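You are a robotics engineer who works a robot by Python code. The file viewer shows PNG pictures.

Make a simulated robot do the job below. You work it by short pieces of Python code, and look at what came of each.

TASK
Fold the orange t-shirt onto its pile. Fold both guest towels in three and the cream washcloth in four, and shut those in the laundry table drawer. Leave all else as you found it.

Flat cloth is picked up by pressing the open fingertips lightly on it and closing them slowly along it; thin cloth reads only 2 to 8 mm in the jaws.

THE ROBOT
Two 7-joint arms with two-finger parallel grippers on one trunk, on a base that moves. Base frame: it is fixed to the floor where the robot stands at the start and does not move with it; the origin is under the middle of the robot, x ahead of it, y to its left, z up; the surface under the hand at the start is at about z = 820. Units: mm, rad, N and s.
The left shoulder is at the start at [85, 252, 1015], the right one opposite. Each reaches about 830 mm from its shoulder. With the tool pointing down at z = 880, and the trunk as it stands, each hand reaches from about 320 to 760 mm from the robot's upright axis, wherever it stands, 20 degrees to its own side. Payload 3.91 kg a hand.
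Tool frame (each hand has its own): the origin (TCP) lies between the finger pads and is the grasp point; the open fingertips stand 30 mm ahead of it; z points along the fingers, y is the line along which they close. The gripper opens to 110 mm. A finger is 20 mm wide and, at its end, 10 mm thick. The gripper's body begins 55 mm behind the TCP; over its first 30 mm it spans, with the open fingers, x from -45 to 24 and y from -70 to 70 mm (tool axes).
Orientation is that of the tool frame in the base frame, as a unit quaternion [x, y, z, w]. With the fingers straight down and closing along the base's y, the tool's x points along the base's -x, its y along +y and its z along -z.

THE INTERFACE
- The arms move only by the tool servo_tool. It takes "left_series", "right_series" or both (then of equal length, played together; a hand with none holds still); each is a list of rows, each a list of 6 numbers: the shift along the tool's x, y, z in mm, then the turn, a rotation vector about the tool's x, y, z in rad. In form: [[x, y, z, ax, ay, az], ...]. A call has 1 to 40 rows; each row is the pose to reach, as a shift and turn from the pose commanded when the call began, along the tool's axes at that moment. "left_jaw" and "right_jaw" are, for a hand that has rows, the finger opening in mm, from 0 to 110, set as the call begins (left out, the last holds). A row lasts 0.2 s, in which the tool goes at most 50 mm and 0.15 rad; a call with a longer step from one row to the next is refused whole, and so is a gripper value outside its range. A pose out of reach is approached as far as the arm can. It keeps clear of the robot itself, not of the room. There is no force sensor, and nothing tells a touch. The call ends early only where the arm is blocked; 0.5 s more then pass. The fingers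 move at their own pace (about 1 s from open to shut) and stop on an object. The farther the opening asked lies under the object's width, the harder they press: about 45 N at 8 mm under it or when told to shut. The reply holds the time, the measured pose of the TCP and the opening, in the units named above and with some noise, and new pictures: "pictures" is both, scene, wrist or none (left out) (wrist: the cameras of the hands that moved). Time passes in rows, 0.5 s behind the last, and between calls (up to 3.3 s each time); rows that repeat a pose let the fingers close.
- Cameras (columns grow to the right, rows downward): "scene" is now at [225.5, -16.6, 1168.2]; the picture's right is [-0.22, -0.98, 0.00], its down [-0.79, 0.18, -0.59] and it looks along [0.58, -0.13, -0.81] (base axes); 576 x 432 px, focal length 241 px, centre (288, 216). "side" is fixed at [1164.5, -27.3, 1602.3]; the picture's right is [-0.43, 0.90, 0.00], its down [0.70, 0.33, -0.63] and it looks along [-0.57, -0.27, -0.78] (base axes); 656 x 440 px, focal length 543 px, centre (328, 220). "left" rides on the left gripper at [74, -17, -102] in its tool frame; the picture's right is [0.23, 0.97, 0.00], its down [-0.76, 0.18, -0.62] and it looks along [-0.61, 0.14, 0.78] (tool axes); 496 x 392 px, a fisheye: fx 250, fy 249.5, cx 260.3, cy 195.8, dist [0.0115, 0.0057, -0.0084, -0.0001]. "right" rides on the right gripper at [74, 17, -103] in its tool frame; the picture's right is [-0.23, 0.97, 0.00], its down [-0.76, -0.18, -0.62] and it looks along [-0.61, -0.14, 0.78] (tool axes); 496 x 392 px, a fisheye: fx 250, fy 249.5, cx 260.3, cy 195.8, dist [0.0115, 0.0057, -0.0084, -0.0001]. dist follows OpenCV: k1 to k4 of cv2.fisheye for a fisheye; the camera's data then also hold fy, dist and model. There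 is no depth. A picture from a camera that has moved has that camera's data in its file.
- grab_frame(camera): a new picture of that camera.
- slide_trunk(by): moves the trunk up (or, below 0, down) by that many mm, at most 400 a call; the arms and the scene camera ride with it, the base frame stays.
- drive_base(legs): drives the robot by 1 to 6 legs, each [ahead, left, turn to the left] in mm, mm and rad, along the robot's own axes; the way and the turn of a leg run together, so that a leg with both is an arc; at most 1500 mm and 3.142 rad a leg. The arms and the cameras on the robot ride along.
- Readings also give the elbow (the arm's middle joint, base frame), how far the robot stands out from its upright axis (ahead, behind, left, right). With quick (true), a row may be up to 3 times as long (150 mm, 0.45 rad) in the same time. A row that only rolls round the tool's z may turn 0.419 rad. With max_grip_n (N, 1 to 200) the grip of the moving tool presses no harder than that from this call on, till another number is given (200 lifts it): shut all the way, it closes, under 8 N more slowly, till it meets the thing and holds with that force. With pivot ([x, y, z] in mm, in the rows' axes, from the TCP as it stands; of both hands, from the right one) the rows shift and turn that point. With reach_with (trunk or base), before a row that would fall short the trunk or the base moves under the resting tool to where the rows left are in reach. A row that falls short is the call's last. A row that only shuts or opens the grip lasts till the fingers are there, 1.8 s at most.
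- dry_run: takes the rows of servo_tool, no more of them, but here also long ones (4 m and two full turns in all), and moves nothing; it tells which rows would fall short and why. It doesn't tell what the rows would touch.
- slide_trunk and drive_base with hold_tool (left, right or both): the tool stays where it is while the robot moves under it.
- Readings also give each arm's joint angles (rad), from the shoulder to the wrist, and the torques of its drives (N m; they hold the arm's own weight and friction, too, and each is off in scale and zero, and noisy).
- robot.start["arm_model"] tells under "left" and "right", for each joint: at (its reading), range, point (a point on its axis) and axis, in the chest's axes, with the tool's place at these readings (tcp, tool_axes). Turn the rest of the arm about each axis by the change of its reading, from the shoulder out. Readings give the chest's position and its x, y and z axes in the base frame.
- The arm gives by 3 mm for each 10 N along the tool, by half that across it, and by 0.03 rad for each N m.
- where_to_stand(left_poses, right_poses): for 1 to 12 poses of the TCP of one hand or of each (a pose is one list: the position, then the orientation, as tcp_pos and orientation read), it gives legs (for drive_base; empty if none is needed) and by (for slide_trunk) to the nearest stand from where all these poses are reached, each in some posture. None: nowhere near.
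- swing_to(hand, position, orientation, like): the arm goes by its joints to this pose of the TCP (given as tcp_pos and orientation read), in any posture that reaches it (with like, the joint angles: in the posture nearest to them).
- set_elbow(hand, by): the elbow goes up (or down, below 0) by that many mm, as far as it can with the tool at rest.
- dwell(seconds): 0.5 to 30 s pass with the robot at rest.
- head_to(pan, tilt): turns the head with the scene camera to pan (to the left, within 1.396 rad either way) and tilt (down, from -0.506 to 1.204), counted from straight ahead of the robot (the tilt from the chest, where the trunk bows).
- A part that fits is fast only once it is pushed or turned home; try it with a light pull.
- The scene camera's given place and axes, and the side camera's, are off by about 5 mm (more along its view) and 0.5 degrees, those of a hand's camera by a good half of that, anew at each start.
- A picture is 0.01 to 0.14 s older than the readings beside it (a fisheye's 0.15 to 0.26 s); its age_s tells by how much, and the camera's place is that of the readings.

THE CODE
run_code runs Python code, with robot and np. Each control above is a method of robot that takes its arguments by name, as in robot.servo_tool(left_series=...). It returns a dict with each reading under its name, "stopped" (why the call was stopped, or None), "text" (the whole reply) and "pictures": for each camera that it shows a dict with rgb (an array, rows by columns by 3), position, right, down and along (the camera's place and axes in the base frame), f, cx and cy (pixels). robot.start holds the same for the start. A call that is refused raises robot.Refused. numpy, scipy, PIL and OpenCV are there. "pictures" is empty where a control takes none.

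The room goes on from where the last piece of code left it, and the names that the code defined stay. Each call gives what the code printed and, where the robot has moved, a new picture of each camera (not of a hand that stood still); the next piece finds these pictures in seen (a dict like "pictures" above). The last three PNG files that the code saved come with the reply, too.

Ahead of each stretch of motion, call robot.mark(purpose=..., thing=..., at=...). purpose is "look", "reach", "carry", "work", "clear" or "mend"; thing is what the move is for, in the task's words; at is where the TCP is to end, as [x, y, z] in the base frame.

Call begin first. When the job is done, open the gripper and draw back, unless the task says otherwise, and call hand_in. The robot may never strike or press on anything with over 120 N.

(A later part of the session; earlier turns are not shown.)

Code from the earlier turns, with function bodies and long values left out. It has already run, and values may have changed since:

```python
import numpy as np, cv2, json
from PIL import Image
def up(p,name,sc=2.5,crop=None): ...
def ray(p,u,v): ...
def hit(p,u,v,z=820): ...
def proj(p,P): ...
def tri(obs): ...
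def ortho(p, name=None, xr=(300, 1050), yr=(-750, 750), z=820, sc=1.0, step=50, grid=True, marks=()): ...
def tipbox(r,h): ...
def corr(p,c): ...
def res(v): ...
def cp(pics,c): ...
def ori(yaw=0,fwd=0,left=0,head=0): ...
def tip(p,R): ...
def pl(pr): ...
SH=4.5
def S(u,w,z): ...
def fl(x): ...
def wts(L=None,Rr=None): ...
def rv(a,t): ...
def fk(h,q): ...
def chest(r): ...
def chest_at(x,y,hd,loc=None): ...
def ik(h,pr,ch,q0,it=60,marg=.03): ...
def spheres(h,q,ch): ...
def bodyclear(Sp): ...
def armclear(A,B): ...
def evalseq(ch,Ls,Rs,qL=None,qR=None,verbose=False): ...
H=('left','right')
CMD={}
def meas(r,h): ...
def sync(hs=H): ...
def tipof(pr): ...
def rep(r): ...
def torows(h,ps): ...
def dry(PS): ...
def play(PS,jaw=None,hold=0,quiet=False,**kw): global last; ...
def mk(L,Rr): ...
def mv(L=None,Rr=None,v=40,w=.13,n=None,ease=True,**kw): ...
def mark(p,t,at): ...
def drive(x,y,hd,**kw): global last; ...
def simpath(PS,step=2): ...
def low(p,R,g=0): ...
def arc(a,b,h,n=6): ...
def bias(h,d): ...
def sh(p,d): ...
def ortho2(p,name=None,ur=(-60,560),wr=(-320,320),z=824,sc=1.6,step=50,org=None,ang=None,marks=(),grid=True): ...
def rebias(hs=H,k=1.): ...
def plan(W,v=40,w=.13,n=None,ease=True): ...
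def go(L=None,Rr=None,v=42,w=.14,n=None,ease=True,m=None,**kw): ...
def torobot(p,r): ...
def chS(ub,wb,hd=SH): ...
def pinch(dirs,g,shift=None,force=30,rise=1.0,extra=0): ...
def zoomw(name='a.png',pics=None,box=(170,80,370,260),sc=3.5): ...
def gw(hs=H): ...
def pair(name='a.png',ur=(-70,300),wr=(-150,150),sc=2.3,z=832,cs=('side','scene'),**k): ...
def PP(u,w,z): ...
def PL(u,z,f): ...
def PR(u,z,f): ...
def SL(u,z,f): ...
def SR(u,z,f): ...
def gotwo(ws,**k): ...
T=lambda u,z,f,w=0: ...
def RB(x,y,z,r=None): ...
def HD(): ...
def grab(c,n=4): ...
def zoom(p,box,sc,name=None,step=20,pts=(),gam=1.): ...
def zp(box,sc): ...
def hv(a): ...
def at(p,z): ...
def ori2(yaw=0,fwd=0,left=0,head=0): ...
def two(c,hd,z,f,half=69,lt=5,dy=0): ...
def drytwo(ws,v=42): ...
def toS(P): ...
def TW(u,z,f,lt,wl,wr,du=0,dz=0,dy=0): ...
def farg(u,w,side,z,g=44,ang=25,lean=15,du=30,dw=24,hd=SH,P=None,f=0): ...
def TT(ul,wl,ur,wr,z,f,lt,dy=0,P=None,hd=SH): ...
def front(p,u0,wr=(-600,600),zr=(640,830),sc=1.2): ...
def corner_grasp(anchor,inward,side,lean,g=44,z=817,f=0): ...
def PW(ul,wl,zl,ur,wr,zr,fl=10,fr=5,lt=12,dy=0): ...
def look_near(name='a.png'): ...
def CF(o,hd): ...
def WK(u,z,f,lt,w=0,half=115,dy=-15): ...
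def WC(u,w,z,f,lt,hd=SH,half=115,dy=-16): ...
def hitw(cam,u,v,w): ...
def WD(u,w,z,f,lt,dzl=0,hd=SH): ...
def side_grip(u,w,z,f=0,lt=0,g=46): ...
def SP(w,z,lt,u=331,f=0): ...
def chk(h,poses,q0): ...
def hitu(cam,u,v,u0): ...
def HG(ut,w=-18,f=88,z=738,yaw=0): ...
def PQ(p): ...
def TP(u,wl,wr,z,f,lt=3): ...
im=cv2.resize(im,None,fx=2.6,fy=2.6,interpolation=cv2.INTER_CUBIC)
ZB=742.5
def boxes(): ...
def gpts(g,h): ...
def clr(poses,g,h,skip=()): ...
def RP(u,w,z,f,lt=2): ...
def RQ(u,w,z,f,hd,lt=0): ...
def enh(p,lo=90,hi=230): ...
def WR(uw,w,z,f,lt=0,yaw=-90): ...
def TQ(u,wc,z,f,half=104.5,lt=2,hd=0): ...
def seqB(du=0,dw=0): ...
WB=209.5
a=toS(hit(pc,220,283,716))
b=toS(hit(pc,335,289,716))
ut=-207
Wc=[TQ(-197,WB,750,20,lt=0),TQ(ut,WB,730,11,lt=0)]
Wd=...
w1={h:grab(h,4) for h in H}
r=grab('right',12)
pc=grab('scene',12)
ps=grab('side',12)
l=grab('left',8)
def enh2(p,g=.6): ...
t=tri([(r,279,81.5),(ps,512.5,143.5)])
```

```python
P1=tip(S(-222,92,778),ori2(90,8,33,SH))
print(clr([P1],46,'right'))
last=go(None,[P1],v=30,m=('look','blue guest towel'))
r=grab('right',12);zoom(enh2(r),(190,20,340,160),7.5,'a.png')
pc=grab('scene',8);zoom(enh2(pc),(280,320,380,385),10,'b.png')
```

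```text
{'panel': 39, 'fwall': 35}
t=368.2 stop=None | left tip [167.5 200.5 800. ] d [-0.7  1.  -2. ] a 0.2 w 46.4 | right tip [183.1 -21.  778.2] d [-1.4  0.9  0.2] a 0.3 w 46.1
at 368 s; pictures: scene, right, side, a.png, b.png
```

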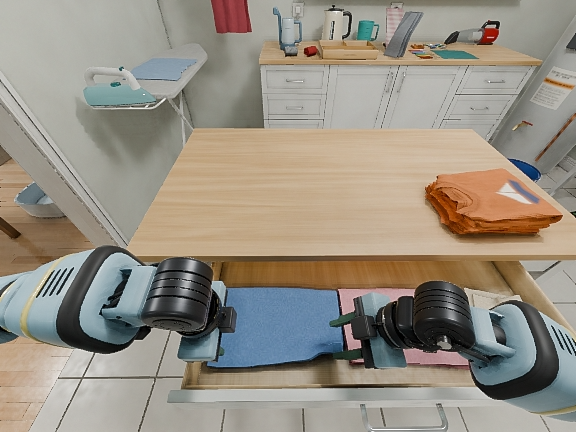

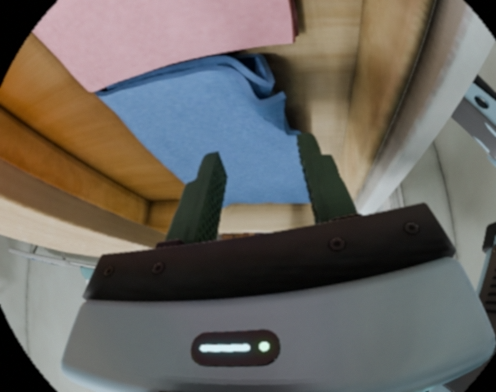

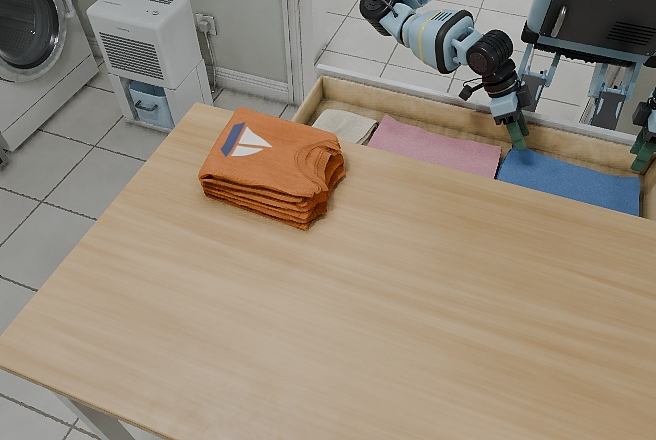

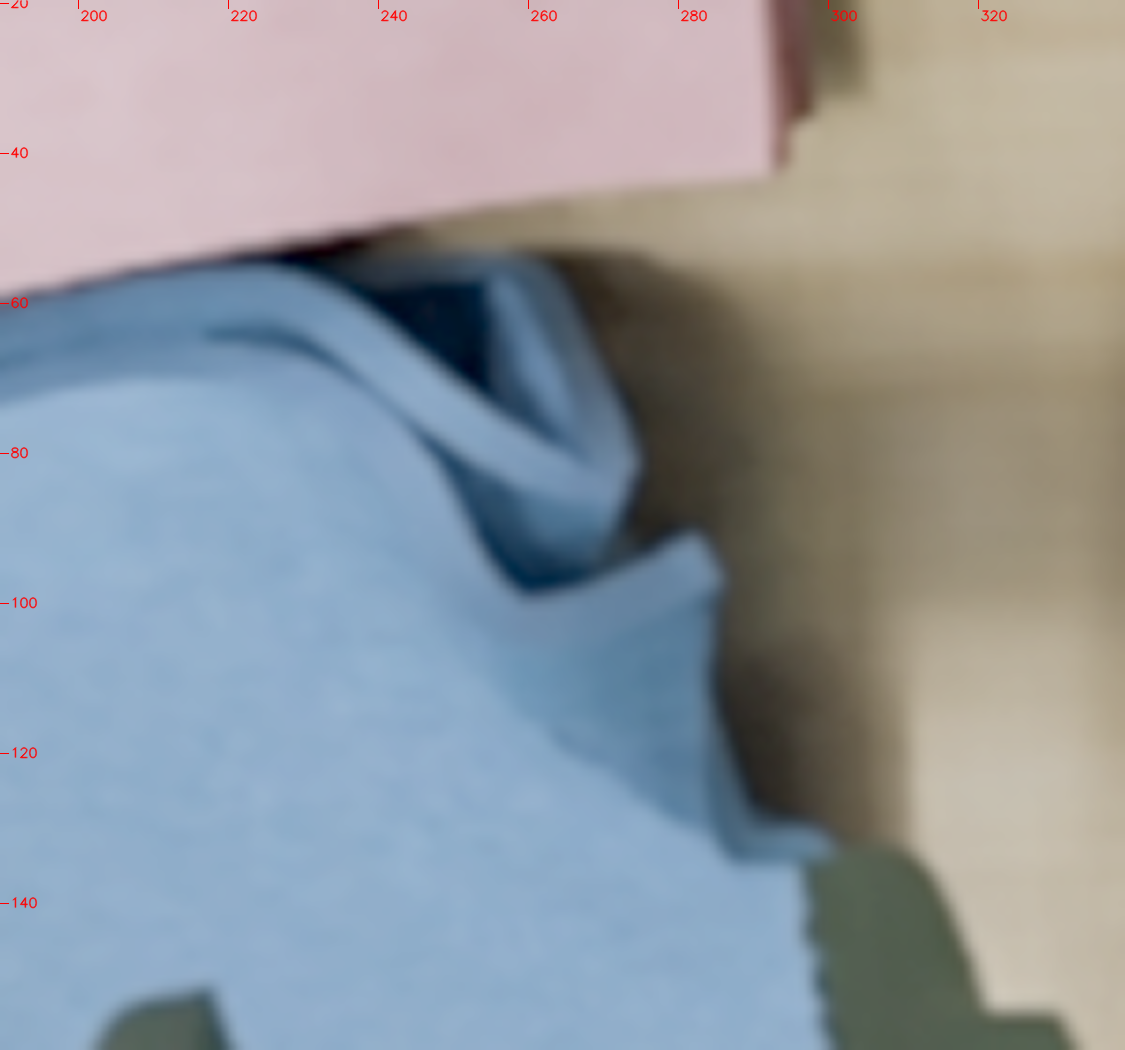

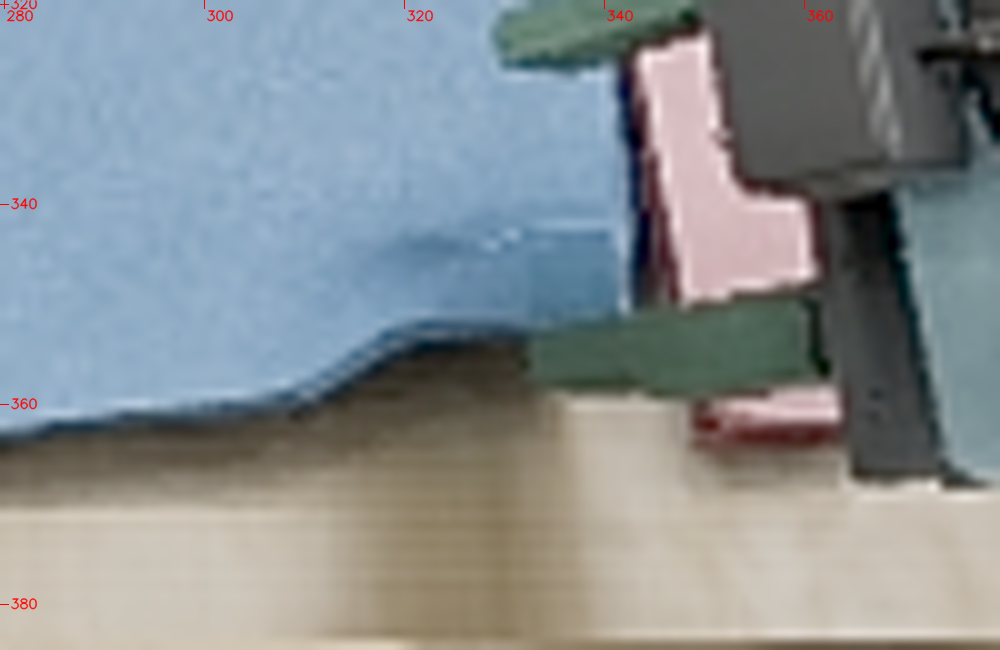

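```python
def RT(u,w,z,f=4,lt=0): return tip(S(u,w,z),ori2(90,f,lt,SH))
ws=[RT(-208,92,768,5,10),RT(-211,92,740,4,1),RT(-226,92,724,3),RT(-238,92,716,2)]
last=go(None,ws,v=[30,16,9,6],m=('work','blue guest towel'),jaw={'right':2},hold=2)
w0=gw(['right'])
last=go(None,[RT(-241,92,735,2,2),RT(-225,88,785,6,22)],v=[14,30],m=('clear','blue guest towel'),jaw={'right':30})
r=grab('right',8)
Image.fromarray(np.hstack([cv2.resize(enh2(p)['rgb'][20:200,150:350],None,fx=3.8,fy=3.8,interpolation=cv2.INTER_CUBIC) for p in(w0['right'],r)])).save('a.png')
zoom(grab('side',4),(480,100,656,230),6,'b.png')
```

```text
t=371.0 stop=None | left tip [167.5 200.7 800.1] d [-0.7  1.2 -1.9] a 0.2 w 46.4 | right tip [169.4 -23.1 718.2] d [0.5 0.  2.2] a 0.4 w 0.0 
t=372.6 stop=None | left tip [167.5 200.7 800.1] d [-0.7  1.2 -1.9] a 0.2 w 46.4 | right tip [181.7 -25.9 787.3] d [-0.4  0.2  2.2] a 0.3 w 30.3
at 373 s; pictures: scene, right, side, a.png, b.png
```

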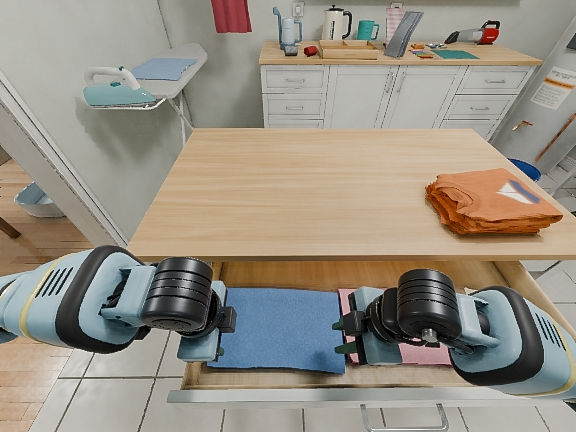

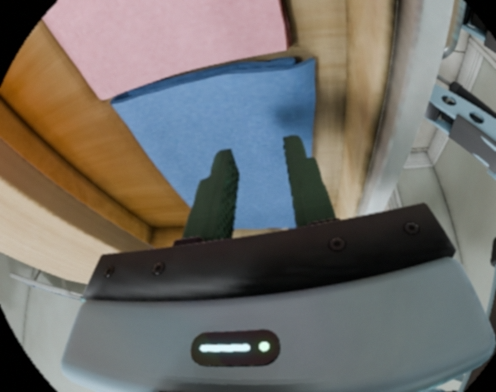

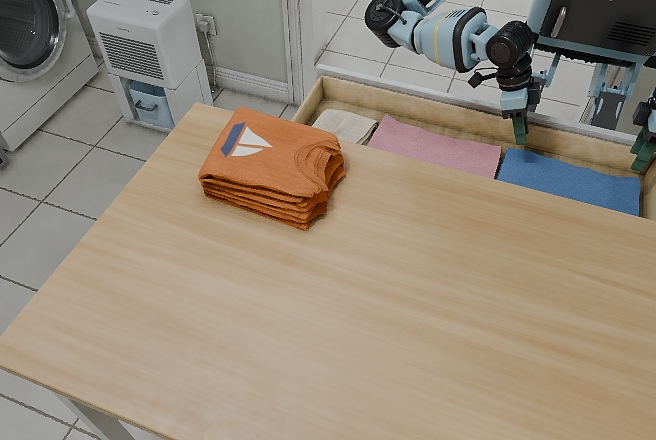

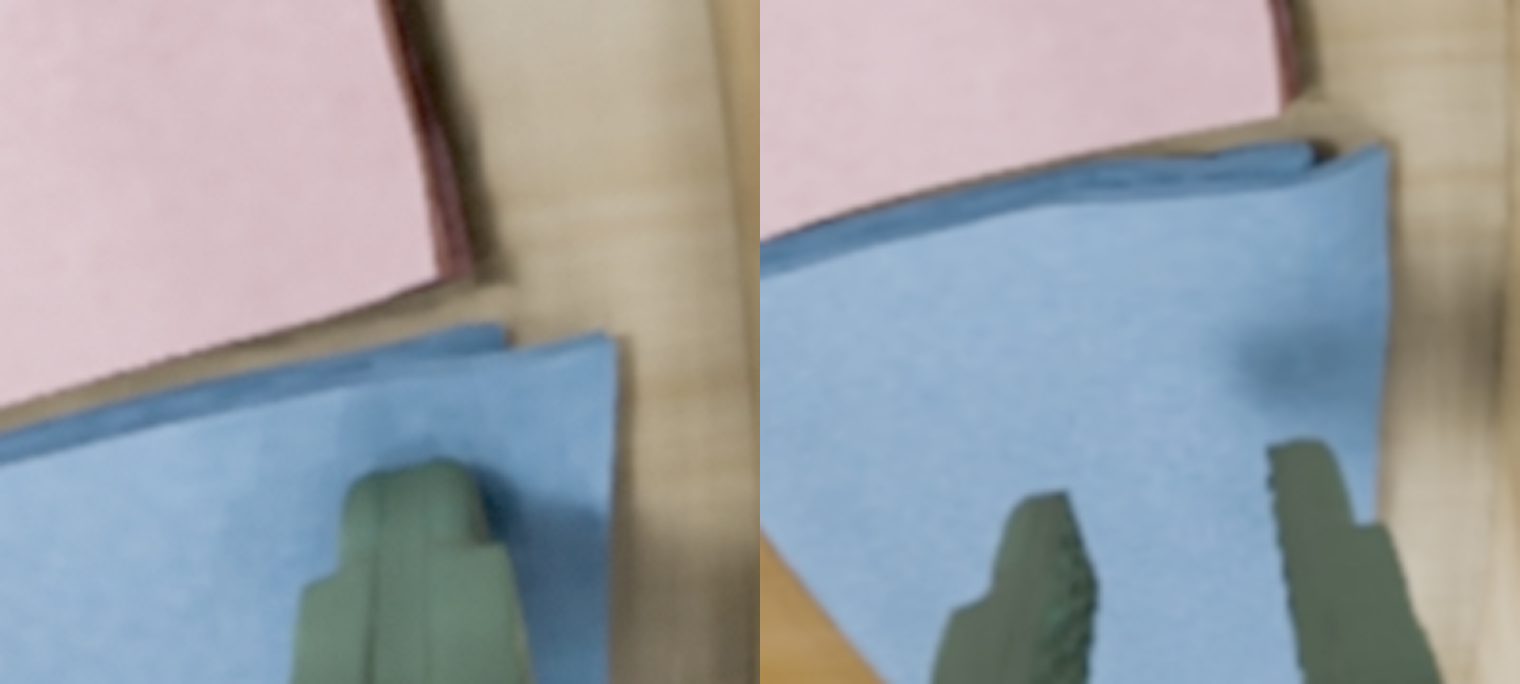

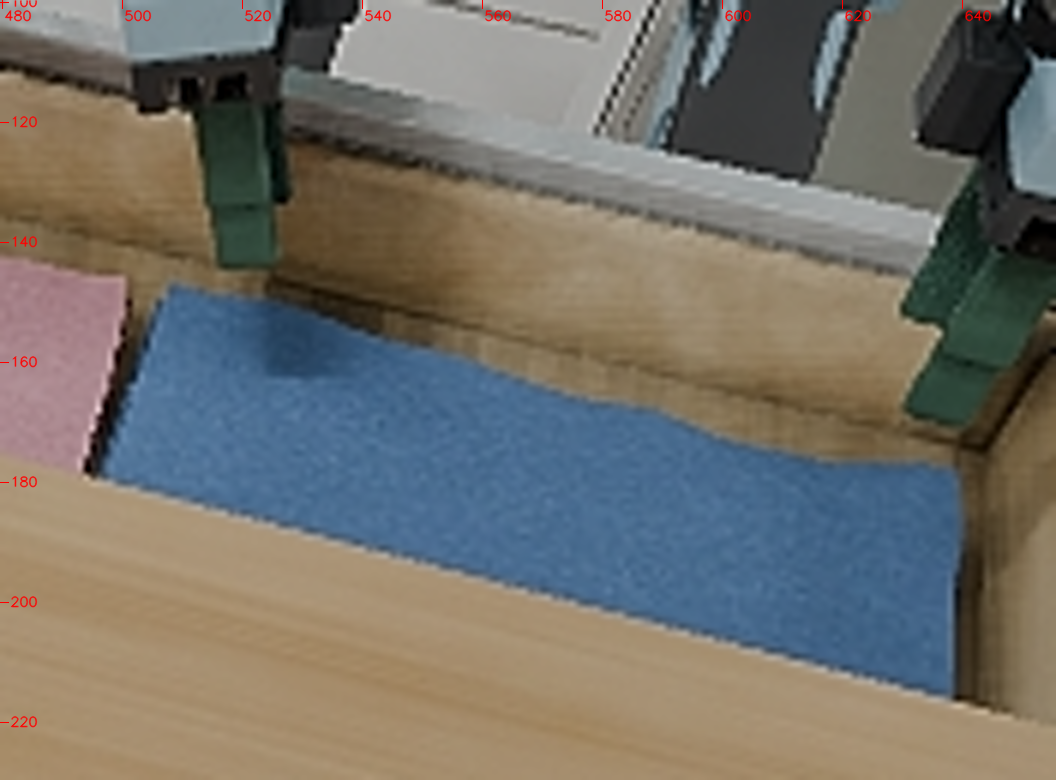

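```python
def WRr(x,y,z,f,lt=0):
    R=ori2(90,f,lt,SH);return (at(RB(x,y,0),z)+R.apply([0,0,190]),R)
def HGr(ut,w=-18,f=88,z=742.5):
    R=ori2(90,f,0,SH);return (S(ut,w,z)-R.apply([0,0,4]),R)
Rs=[WRr(345,-205,1035,22,14),WRr(315,-225,1015,52,4),WRr(228,-262,930,80),WRr(138,-294,862,99),WRr(42,-299,828,101),WRr(-12,-262,778,94),HGr(-402)]
Ls=[tip(S(-200+16*i,314+5*i,815+17*i),ori2(-90,9+2*i,-2,SH)) for i in range(7)]
PS=plan(mk(Ls,Rs),[44]*6+[25],.14);r_=robot.dry_run(**{h+'_series':torows(h,p[:40]) for h,p in PS.items()});print(len(PS['left']),r_['text'][:600],simpath(PS),clr(PS['right'],46,'right'),clr(PS['left'],46,'left'))
PS=plan(mk(None,Rs+[HGr(-356),HGr(-70)]),44,.14);r_=robot.dry_run(right_series=torows('right',PS['right'][:40]));print(len(PS['right']),r_['text'][:600])
print(last['right_joint angles'])
ch=chest(last);q=last['right_joint angles']
for p in PS['right'][::2]:
    q,e,pts=ik('right',p,ch,q);print(toS(tipof(p)).round(),round(e),'elbow',toS(pts[3]).round(),'wrist',toS(pts[5]).round(),q.round(2))
```

```text
22 right hand would fall short: row 8, 9, 10, 11, 12, 13, 14, 15, 16, 17, 18, 19, 20, 21, 22 (row 8: joint 5 at its end (1 is at the shoulder); short by 11.0 mm and 0.105 rad; another posture of the arm reaches the last pose; with reach_with the robot looks for a place from which the rows are in reach) (313, 104, 117) {'panel': 25, 'bar': 15} {}
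29 right hand would fall short: row 8, 9, 10, 11, 12, 13, 14, 15, 16, 17, 18, 19, 20, 21, 22, 23, 24, 25, 26, 27, 28, 29 (row 8: joint 5 at its end (1 is at the shoulder); short by 10.0 mm and 0.105 rad; another posture of the arm reaches the last pose; with reach_with the robot looks for a place from which the rows are in reach)
[1.044, 0.764, -0.935, 2.323, -2.161, 1.478, 2.779]
[-213.   81.  795.] 0 elbow [-365. -269.  919.] wrist [-244.    4.  999.] [ 1.07  0.77 -0.93  2.33 -2.18  1.5   2.78]
[-164.   52.  835.] 0 elbow [-350. -276.  940.] wrist [-241.   -3. 1034.] [ 1.17  0.8  -0.92  2.37 -2.3   1.56  2.76]
[-125.   24.  861.] 0 elbow [-356. -290.  952.] wrist [-250.  -13. 1038.] [ 1.18  0.86 -0.93  2.41 -2.53  1.53  2.75]
[-100.   -3.  878.] 0 elbow [-368. -308.  968.] wrist [-266.  -22. 1022.] [ 1.2   0.94 -1.04  2.45 -2.83  1.44  2.81]
[-107.  -30.  885.] 86 elbow [-371. -342. 1041.] wrist [-269.  -50. 1037.] [ 1.52  1.12 -1.33  2.48 -2.83  1.32  2.97]
[-138.  -58.  891.] 191 elbow [-408. -364. 1065.] wrist [-268.  -89. 1049.] [ 1.52  1.27 -1.29  2.48 -2.83  1.16  2.97]
[-202.  -86.  896.] 310 elbow [-539. -386. 1091.] wrist [-305. -190. 1050.] [-0.62  1.41  0.84  2.48 -2.83  0.63  2.97]
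[-284.  -97.  887.] 0 elbow [-795. -108.  941.] wrist [-500.  -97.  848.] [-0.59  0.16  0.1   2.44 -2.83 -0.39  1.43]
[-352.  -90.  849.] 0 elbow [-820. -120.  993.] wrist [-569.  -90.  816.] [-0.77  0.2   0.03  2.32 -2.83 -0.68  1.39]
[-378.  -48.  776.] 0 elbow [-815. -111.  977.] wrist [-598.  -48.  767.] [-0.71  0.18 -0.14  2.13 -2.81 -0.74  1.25]
[-342.  -18.  742.] 0 elbow [-798.  -81.  939.] wrist [-562.  -18.  749.] [-0.59  0.1  -0.18  2.08 -2.82 -0.58  1.19]
[-259.  -18.  742.] 0 elbow [-753.  -62.  884.] wrist [-479.  -18.  749.] [-0.37  0.04 -0.14  2.08 -2.78 -0.35  1.15]
[-177.  -18.  742.] 0 elbow [-692.  -42.  837.] wrist [-397.  -18.  749.] [-0.14 -0.03 -0.09  2.01 -2.77 -0.17  1.13]
[-95. -18. 742.] 0 elbow [-619.  -28.  805.] wrist [-315.  -18.  749.] [ 0.1  -0.07 -0.05  1.88 -2.76 -0.05  1.11]
[-44. -18. 742.] 0 elbow [-569.  -23.  794.] wrist [-264.  -18.  749.] [ 0.25 -0.09 -0.02  1.76 -2.77 -0.01  1.1 ]
at 373 s; pictures: scene, side
```

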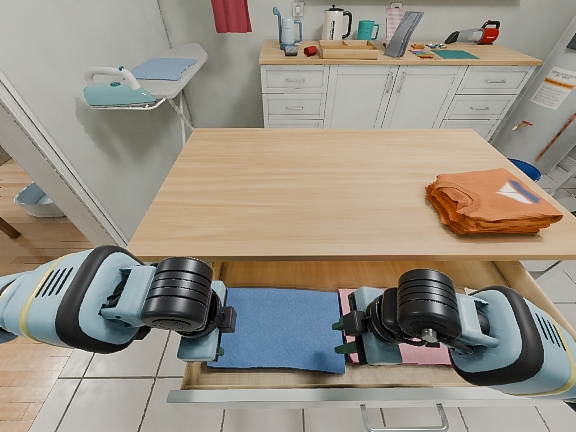

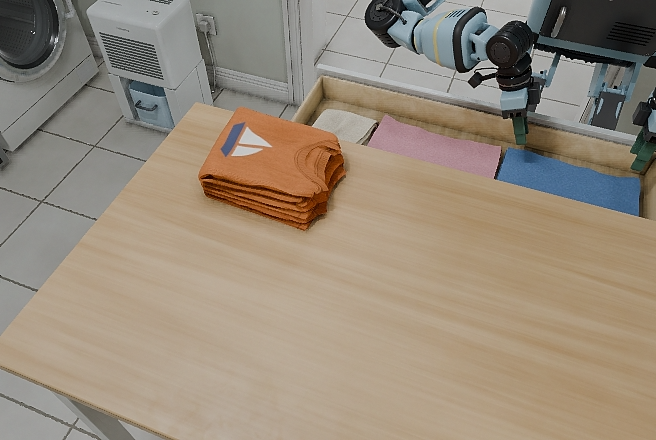

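```python
def WRl(x,y,z,f,lt=0):
    R=ori2(-90,f,lt,SH);return (at(RB(x,y,0),z)+R.apply([0,0,190]),R)
Ls=[tip(S(-170,335,845),ori2(-90,22,-2,SH)),WRl(325,194,1015,52)]
Rs=[tip(S(-185,70,835),ori2(90,12,16,SH)),tip(S(-130,10,905),ori2(90,20,12,SH))]
last=go(Ls,Rs,v=44,m=('reach','laundry table drawer'),jaw={'left':46,'right':60})
mark('reach','laundry table drawer',HG(-402)[0])
P=S(-597,-165,0);last=drive(P[0],P[1],SH)
print(toS(np.r_[last['robot x, y, heading'][:2],0]),[toS(tipof(CMD[h])).round() for h in H])
pc=grab('scene',8);r=grab('right',8);l=grab('left',8)
Image.fromarray(ortho2(pc,None,ur=(-380,-20),wr=(-450,420),z=720,sc=1.6)).save('b.png')
zoom(r,(120,0,496,260),3.5,'a.png')
```

```text
t=374.6 stop=None | left tip [292.  291.1 879.1] d [-2.4  0.  -0.4] a 0.3 w 46.4 | right tip [282.4 -95.6 905.5] d [-0.4  0.7  0.4] a 0.2 w 60.1 
None [-167.1, -309.3, 0.088] [-119.3, -303.7, 1132.7]
t=378.4 stop=None | left tip [310.1 -69.3 880. ] d [0. 0. 0.] a 0.0 w 46.4 | right tip [ 301.1 -456.2  905.6] d [0. 0. 0.] a 0.0 w 60.1 
[-595.2 -166.9    0. ] [array([-101.,   35.,  880.]), array([-140., -350.,  906.])]
at 378 s; pictures: scene, right, left, side, b.png, a.png
```

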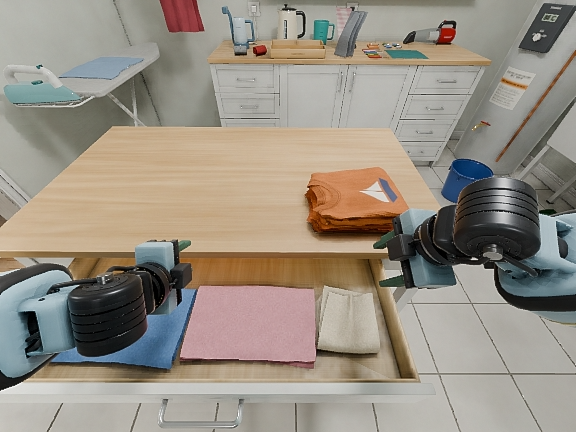

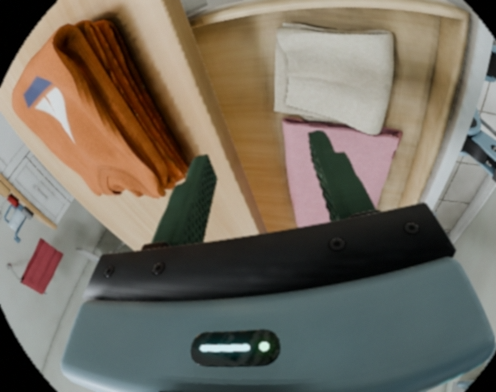

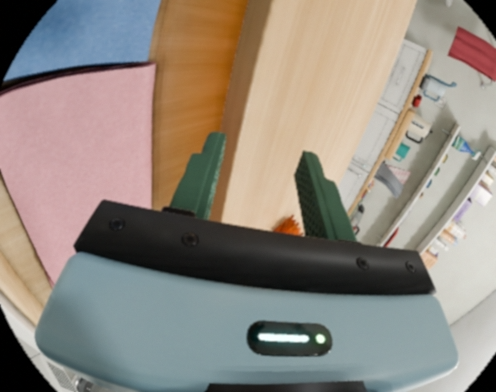

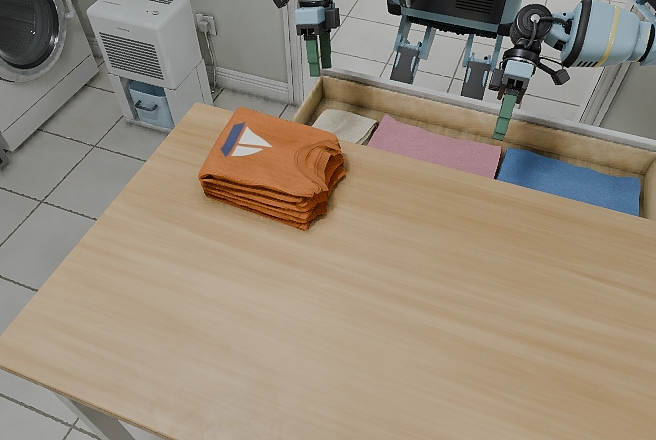

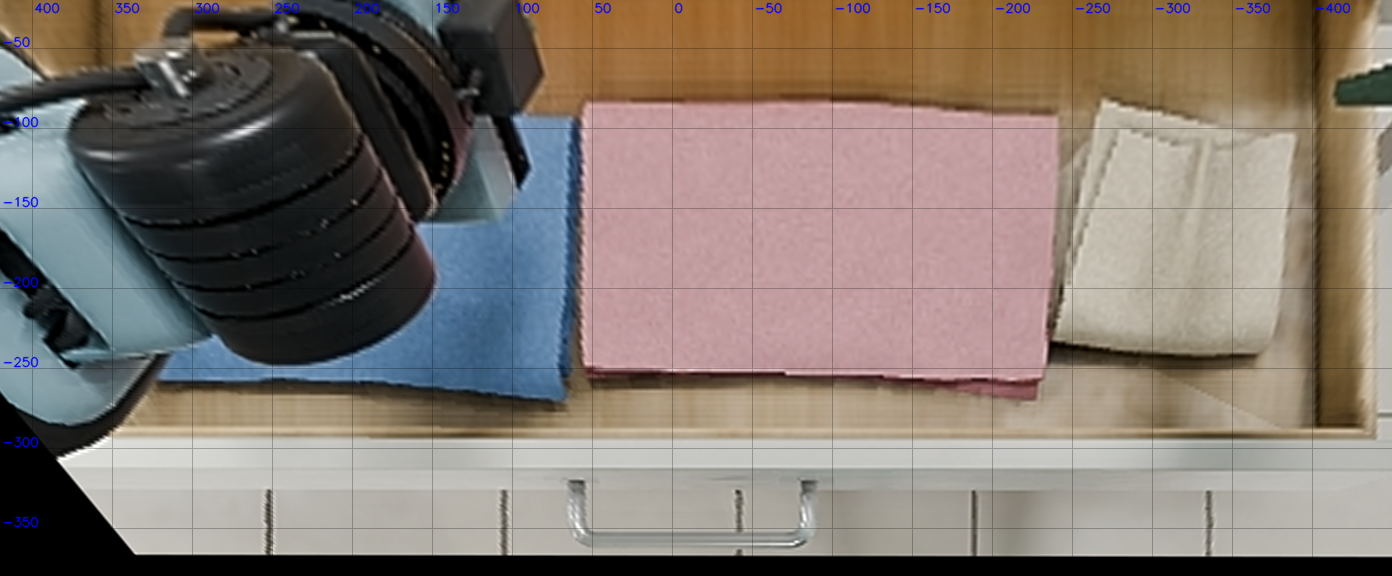

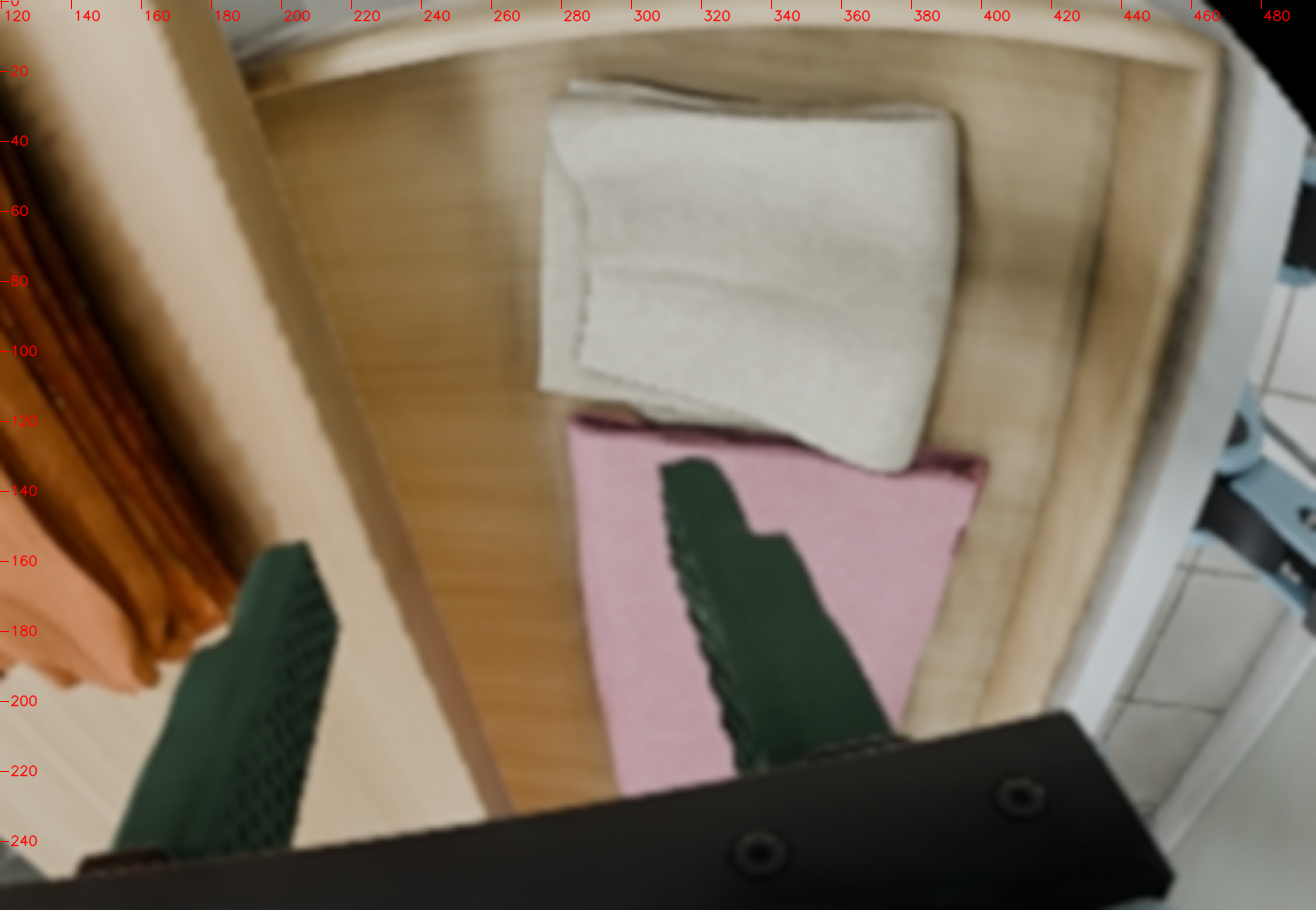

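```python
ps=grab('side',8)
def sp(u,w): return proj(pc,S(u,w,720)[None])[0]
for nm,a,b in [('3rd free corner',sp(-82,-268),(274,110.5)),('top free corner',sp(-100,-279),(285,104)),('top fold corner',sp(-103,-389),(277,30)),('spine left top',sp(-226,-240),(374,134.5)),('spine right top',sp(-234,-375),(386,34))]:
    t=tri([(pc,*a),(r,*b)]);print(nm,toS(t[0]).round(),t[1])
zoom(enh(pc,60,230),(300,275,395,365),10,'a.png');zoom(enh(ps,40,210),(305,95,395,155),12,'b.png')
```

```text
3rd free corner [ -88. -266.  729.] [0.5, 0.5]
top free corner [-105. -277.  730.] [0.3, 0.3]
top fold corner [-116. -381.  742.] [1.4, 1.4]
spine left top [-226. -238.  732.] [3.1, 3.1]
spine right top [-233. -372.  724.] [2.5, 2.5]
at 378 s; pictures: a.png, b.png
```

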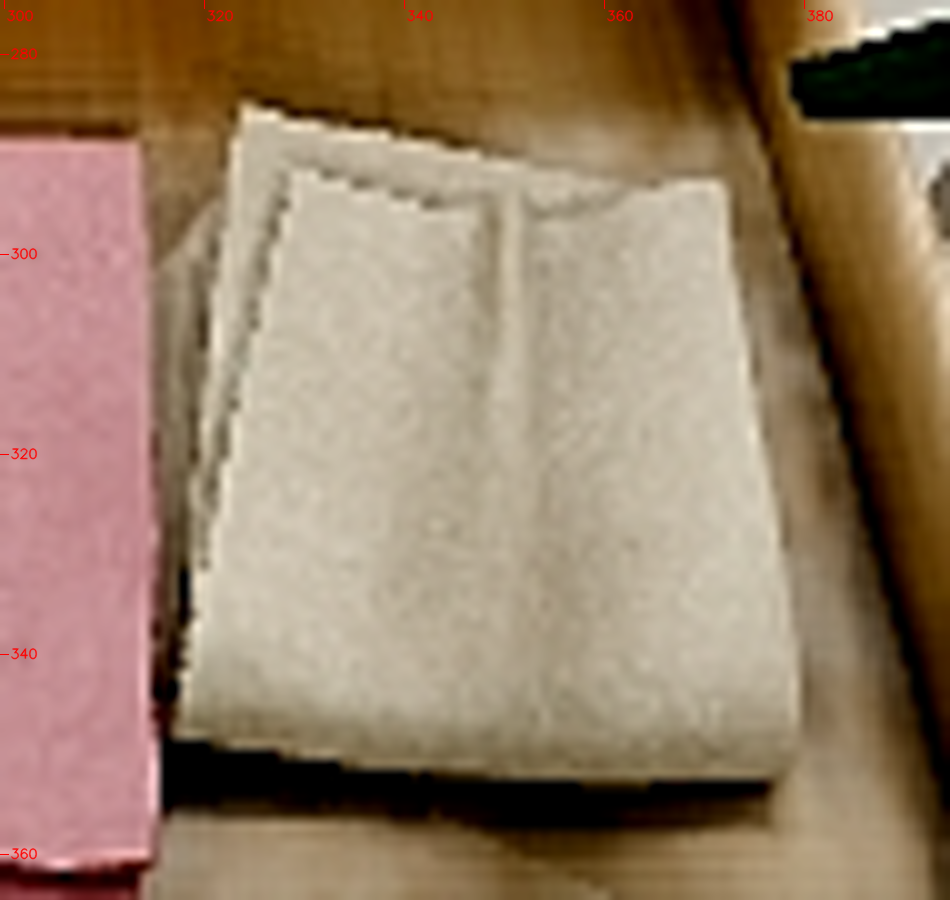

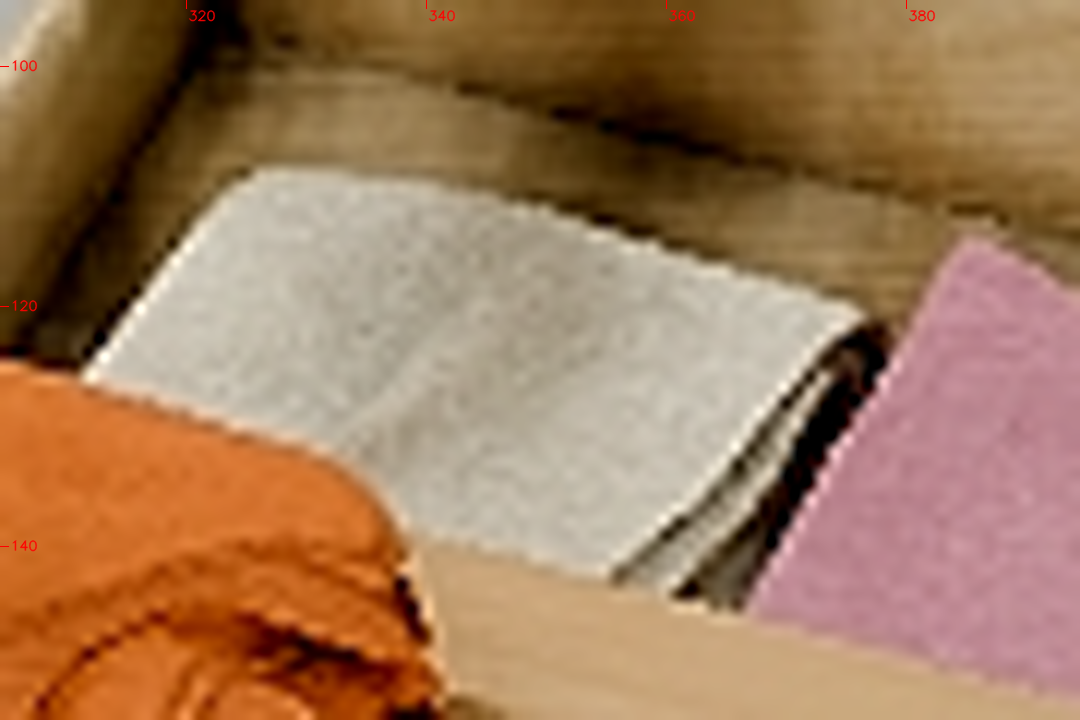

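```python
Ls=[WR(-365,90,925,80),WR(-455,130,862,99),WR(-550,135,828,101),WR(-596,80,772,93),HG(-404,-8,88,ZB),HG(-392,-18,88,ZB)]
PS=plan(mk(Ls,None),[44]*5+[15],.14);print(clr(PS['left'],46,'left'))
last=go(Ls,None,v=[44]*5+[15],m=('reach','laundry table drawer'))
l=grab('left',4)
pts=[S(-356,w,743) for w in(52,17,-18,-53,-89)]+[S(-322,51,743),S(-322,-88,743)]
im=cv2.resize(l['rgb'],None,fx=2.6,fy=2.6,interpolation=cv2.INTER_CUBIC)
for p in proj(l,np.array(pts)): cv2.circle(im,(int((p[0]+.5)*2.6),int((p[1]+.5)*2.6)),4,(255,0,0),1)
Image.fromarray(im).save('a.png')
pc=grab('scene',8);Image.fromarray(ortho2(pc,None,ur=(-380,-20),wr=(-450,420),z=720,sc=1.6)).save('b.png')
```

```text
{'panel': 25, 'bar': 15}
NOT MOVED 16 left hand would fall short: row 14, 15, 16 (row 14: the arm would meet the robot's body; short by 28.0 mm and 0.017 rad; another posture of the arm reaches the last pose; with reach_with the robot looks for a place from which the rows are in reach) (6, 98, 265)
Traceback (most recent call last):
  File "code174", line 3, in <module>
    last=go(Ls,None,v=[44]*5+[15],m=('reach','laundry table drawer'))
  File "code25", line 20, in go
    print('NOT MOVED',len(next(iter(PS.values()))),r['text'],simpath(PS));raise RuntimeError('reach')
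                                                                          ^^^^^^^^^^^^^^^^^^^^^^^^^^^
RuntimeError: reach
at 378 s; pictures: scene, side
```

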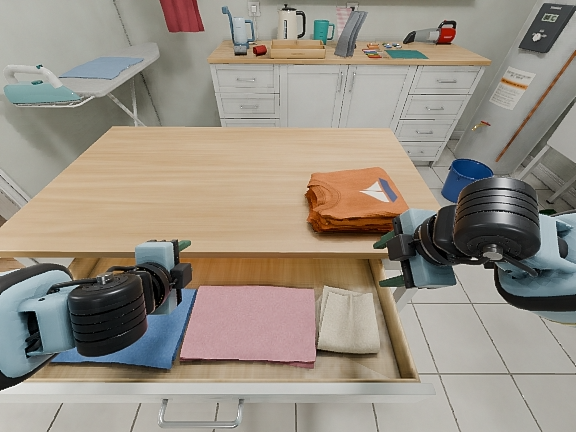

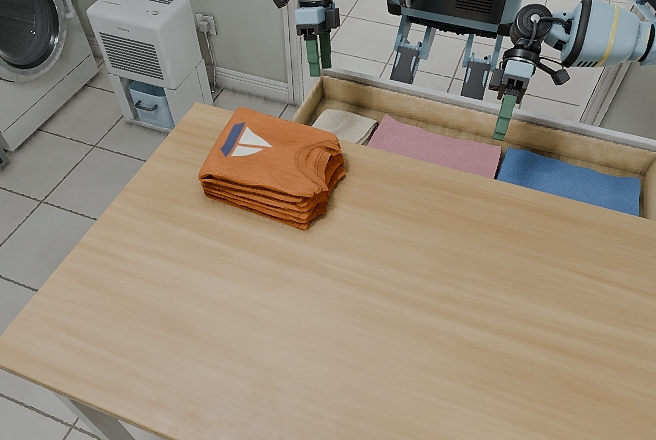

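```python
print(last['left_joint angles'],toS(np.array(last['left_elbow'])))
for wg,f in[(18,88),(25,88),(18,94),(18,80)]:
    Ls=[WR(-365,90,925,80),WR(-455,130,862,99),WR(-550,135,828,101),WR(-596,95,775,max(f,92)),HG(-404,wg+22,f,ZB),HG(-390,wg,f,ZB),HG(-356,wg,f,ZB),HG(-70,wg,f,ZB)]
    PS=plan(mk(Ls,None),[44]*5+[15,15,44],.14);r_=robot.dry_run(left_series=torows('left',PS['left'][:40]));print(wg,f,len(PS['left']),r_['text'][:250])
```

```text
[1.611, 0.93, -1.513, 2.417, 0.265, -1.494, -0.054] [-332.8  338.3 1028.5]
18 88 27 every row is in reach
25 88 27 every row is in reach
18 94 27 every row is in reach
18 80 27 left hand would fall short: row 15, 16, 17, 18 (row 15: the arm would meet the robot's body; short by 12.0 mm and 0.035 rad; another posture of the arm reaches the last pose; with reach_with the robot looks for a place from which the rows are in reac
at 378 s; pictures: scene, side
```

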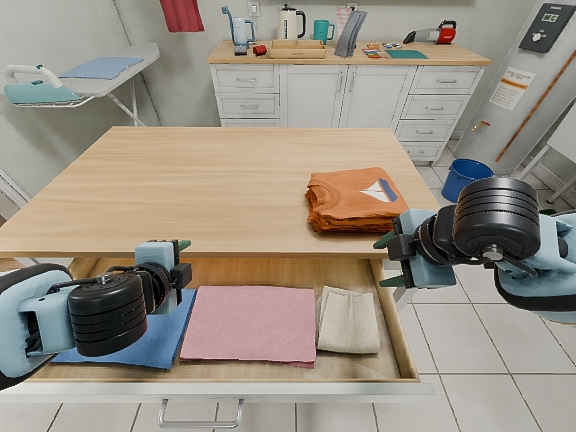

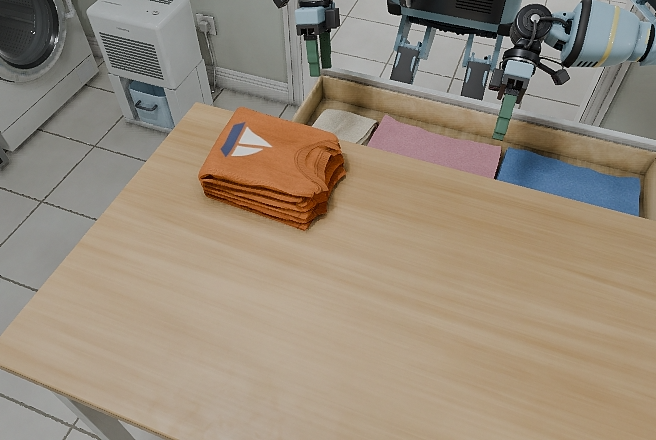

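```python
wg,fg=18,91
Ls=[WR(-365,90,925,80),WR(-455,130,862,99),WR(-550,135,828,101),WR(-597,95,775,93),HG(-404,wg+22,fg,ZB),HG(-392,wg,fg,ZB)]
PS=plan(mk(Ls,None),[44]*5+[15],.14);print(clr(PS['left'],46,'left'))
last=go(Ls,None,v=[44]*5+[15],m=('reach','laundry table drawer'))
l=grab('left',4)
pts=[S(-356,w,743) for w in(52,17,-18,-53,-89)]+[S(-322,51,743),S(-322,-88,743)]
im=cv2.resize(l['rgb'],None,fx=2.6,fy=2.6,interpolation=cv2.INTER_CUBIC)
for p in proj(l,np.array(pts)): cv2.circle(im,(int((p[0]+.5)*2.6),int((p[1]+.5)*2.6)),4,(255,0,0),1)
Image.fromarray(im).save('a.png')
pc=grab('scene',8);Image.fromarray(ortho2(pc,None,ur=(-380,-20),wr=(-450,420),z=720,sc=1.6)).save('b.png')
```

```text
{'panel': 25, 'bar': 16}
t=381.9 stop=None | left tip [  47.  -109.7  743.2] d [ 0.1 -2.8  0.2] a 0.3 w 46.4 | right tip [ 300.7 -456.7  906.3] d [-0.3 -0.5  0.7] a 0.1 w 60.1
at 382 s; pictures: scene, left, side, a.png, b.png
```

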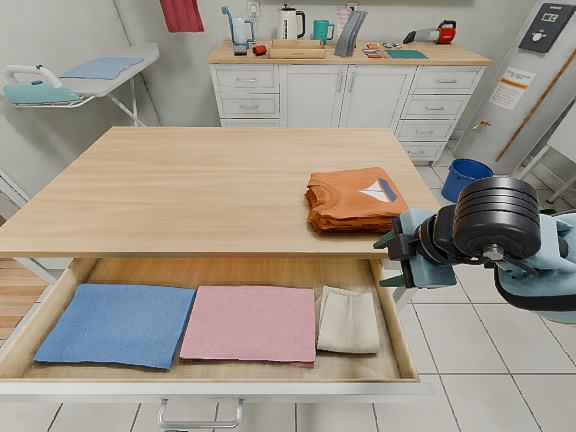

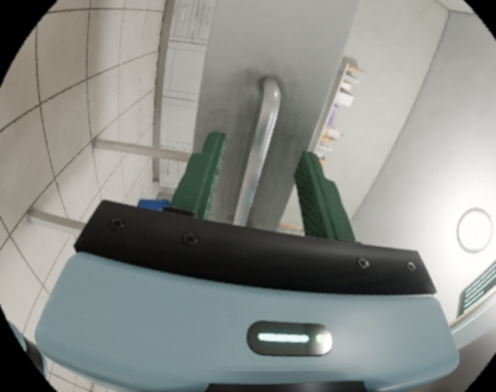

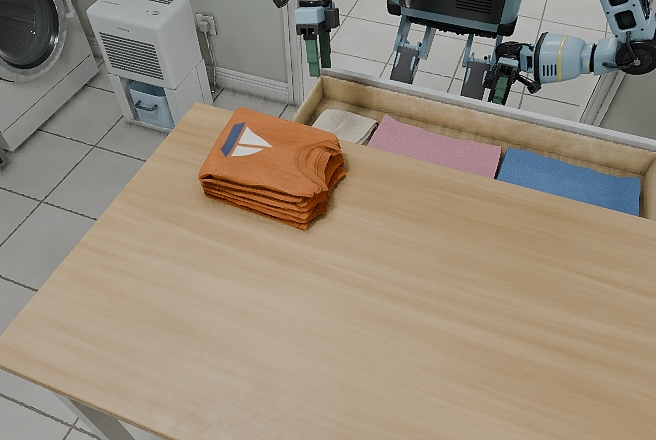

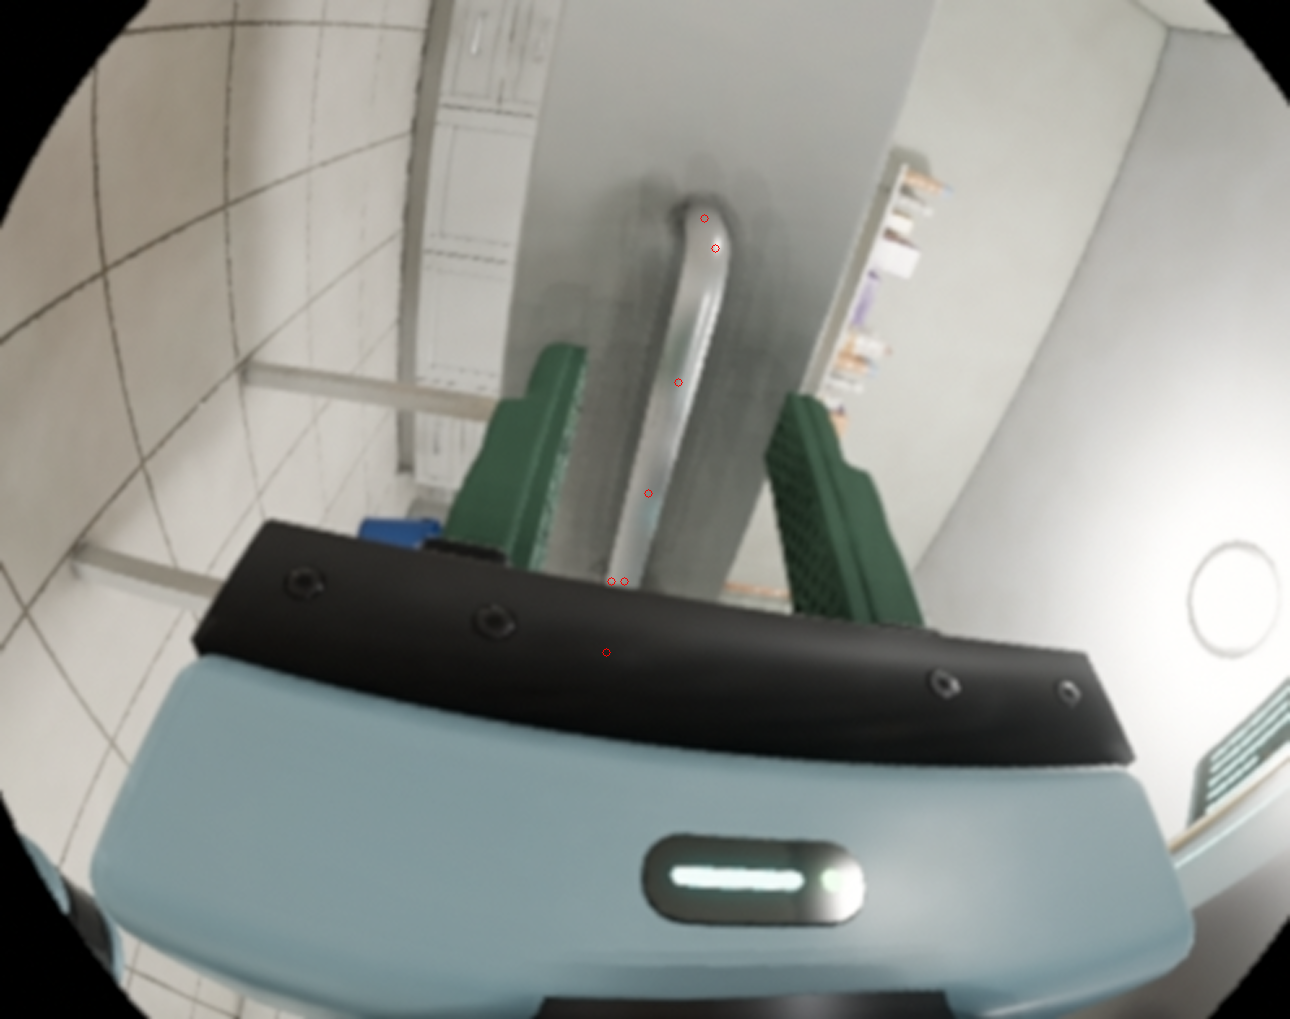

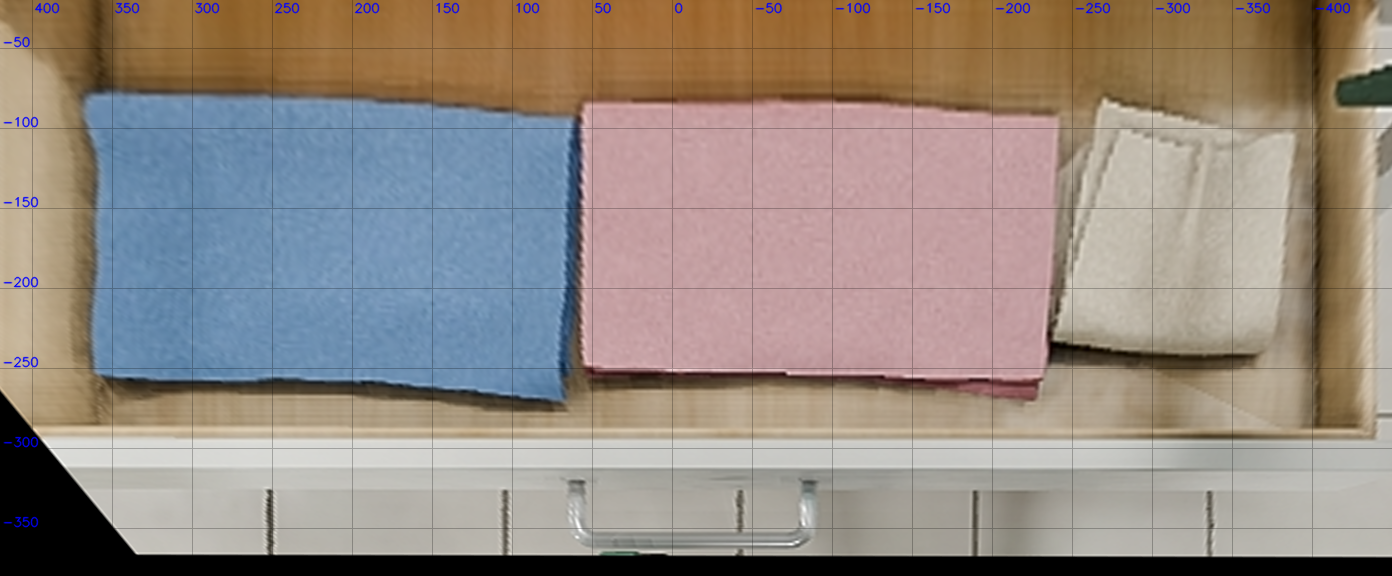

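```python
last=go([HG(-358,wg,fg,ZB)],None,v=18,m=('reach','laundry table drawer'))
last=mv([CMD['left']],None,n=1,jaw=0,max_grip_n=45)
u0=toS(meas(last,'left')[0])[0];print('grip u',u0,last['left_joint torques'])
last=go([HG(-95,wg,fg,ZB),HG(-71,wg,fg,ZB)],None,v=[26,8],m=('work','laundry table drawer'))
u1=toS(meas(last,'left')[0])[0];print('u',u1,'travel',u1-u0,last['left_joint torques'])
pc=grab('scene',8);zoom(pc,(40,235,480,320),3.2,'a.png')
zoom(grab('left',4),(150,0,450,260),3.5,'b.png')
```

```text
t=383.1 stop=None | left tip [  79.5 -105.7  742.9] d [-1.3 -1.4 -0.1] a 0.3 w 46.4 | right tip [ 300.7 -456.7  906.3] d [-0.3 -0.5  0.7] a 0.1 w 60.1 
t=383.9 stop=None | left tip [  79.5 -105.6  742.8] d [-1.3 -1.4 -0.2] a 0.3 w 9.7 | right tip [ 300.7 -456.7  906.3] d [-0.3 -0.5  0.7] a 0.1 w 60.1 
grip u -363.4 [-1.3, 6.74, -0.06, 4.14, -1.43, -0.73, -0.06]
t=387.2 stop=None | left tip [363.  -83.8 742.5] d [-3.9 -2.2 -0.4] a 0.2 w 9.7 | right tip [ 299.3 -457.6  905.3] d [-1.7 -1.4 -0.3] a 0.1 w 60.1 
u -79.1 travel 284.29999999999995 [7.32, 6.38, 6.67, 2.17, -1.18, -1.21, -0.06]
at 387 s; pictures: scene, left, side, a.png, b.png
```

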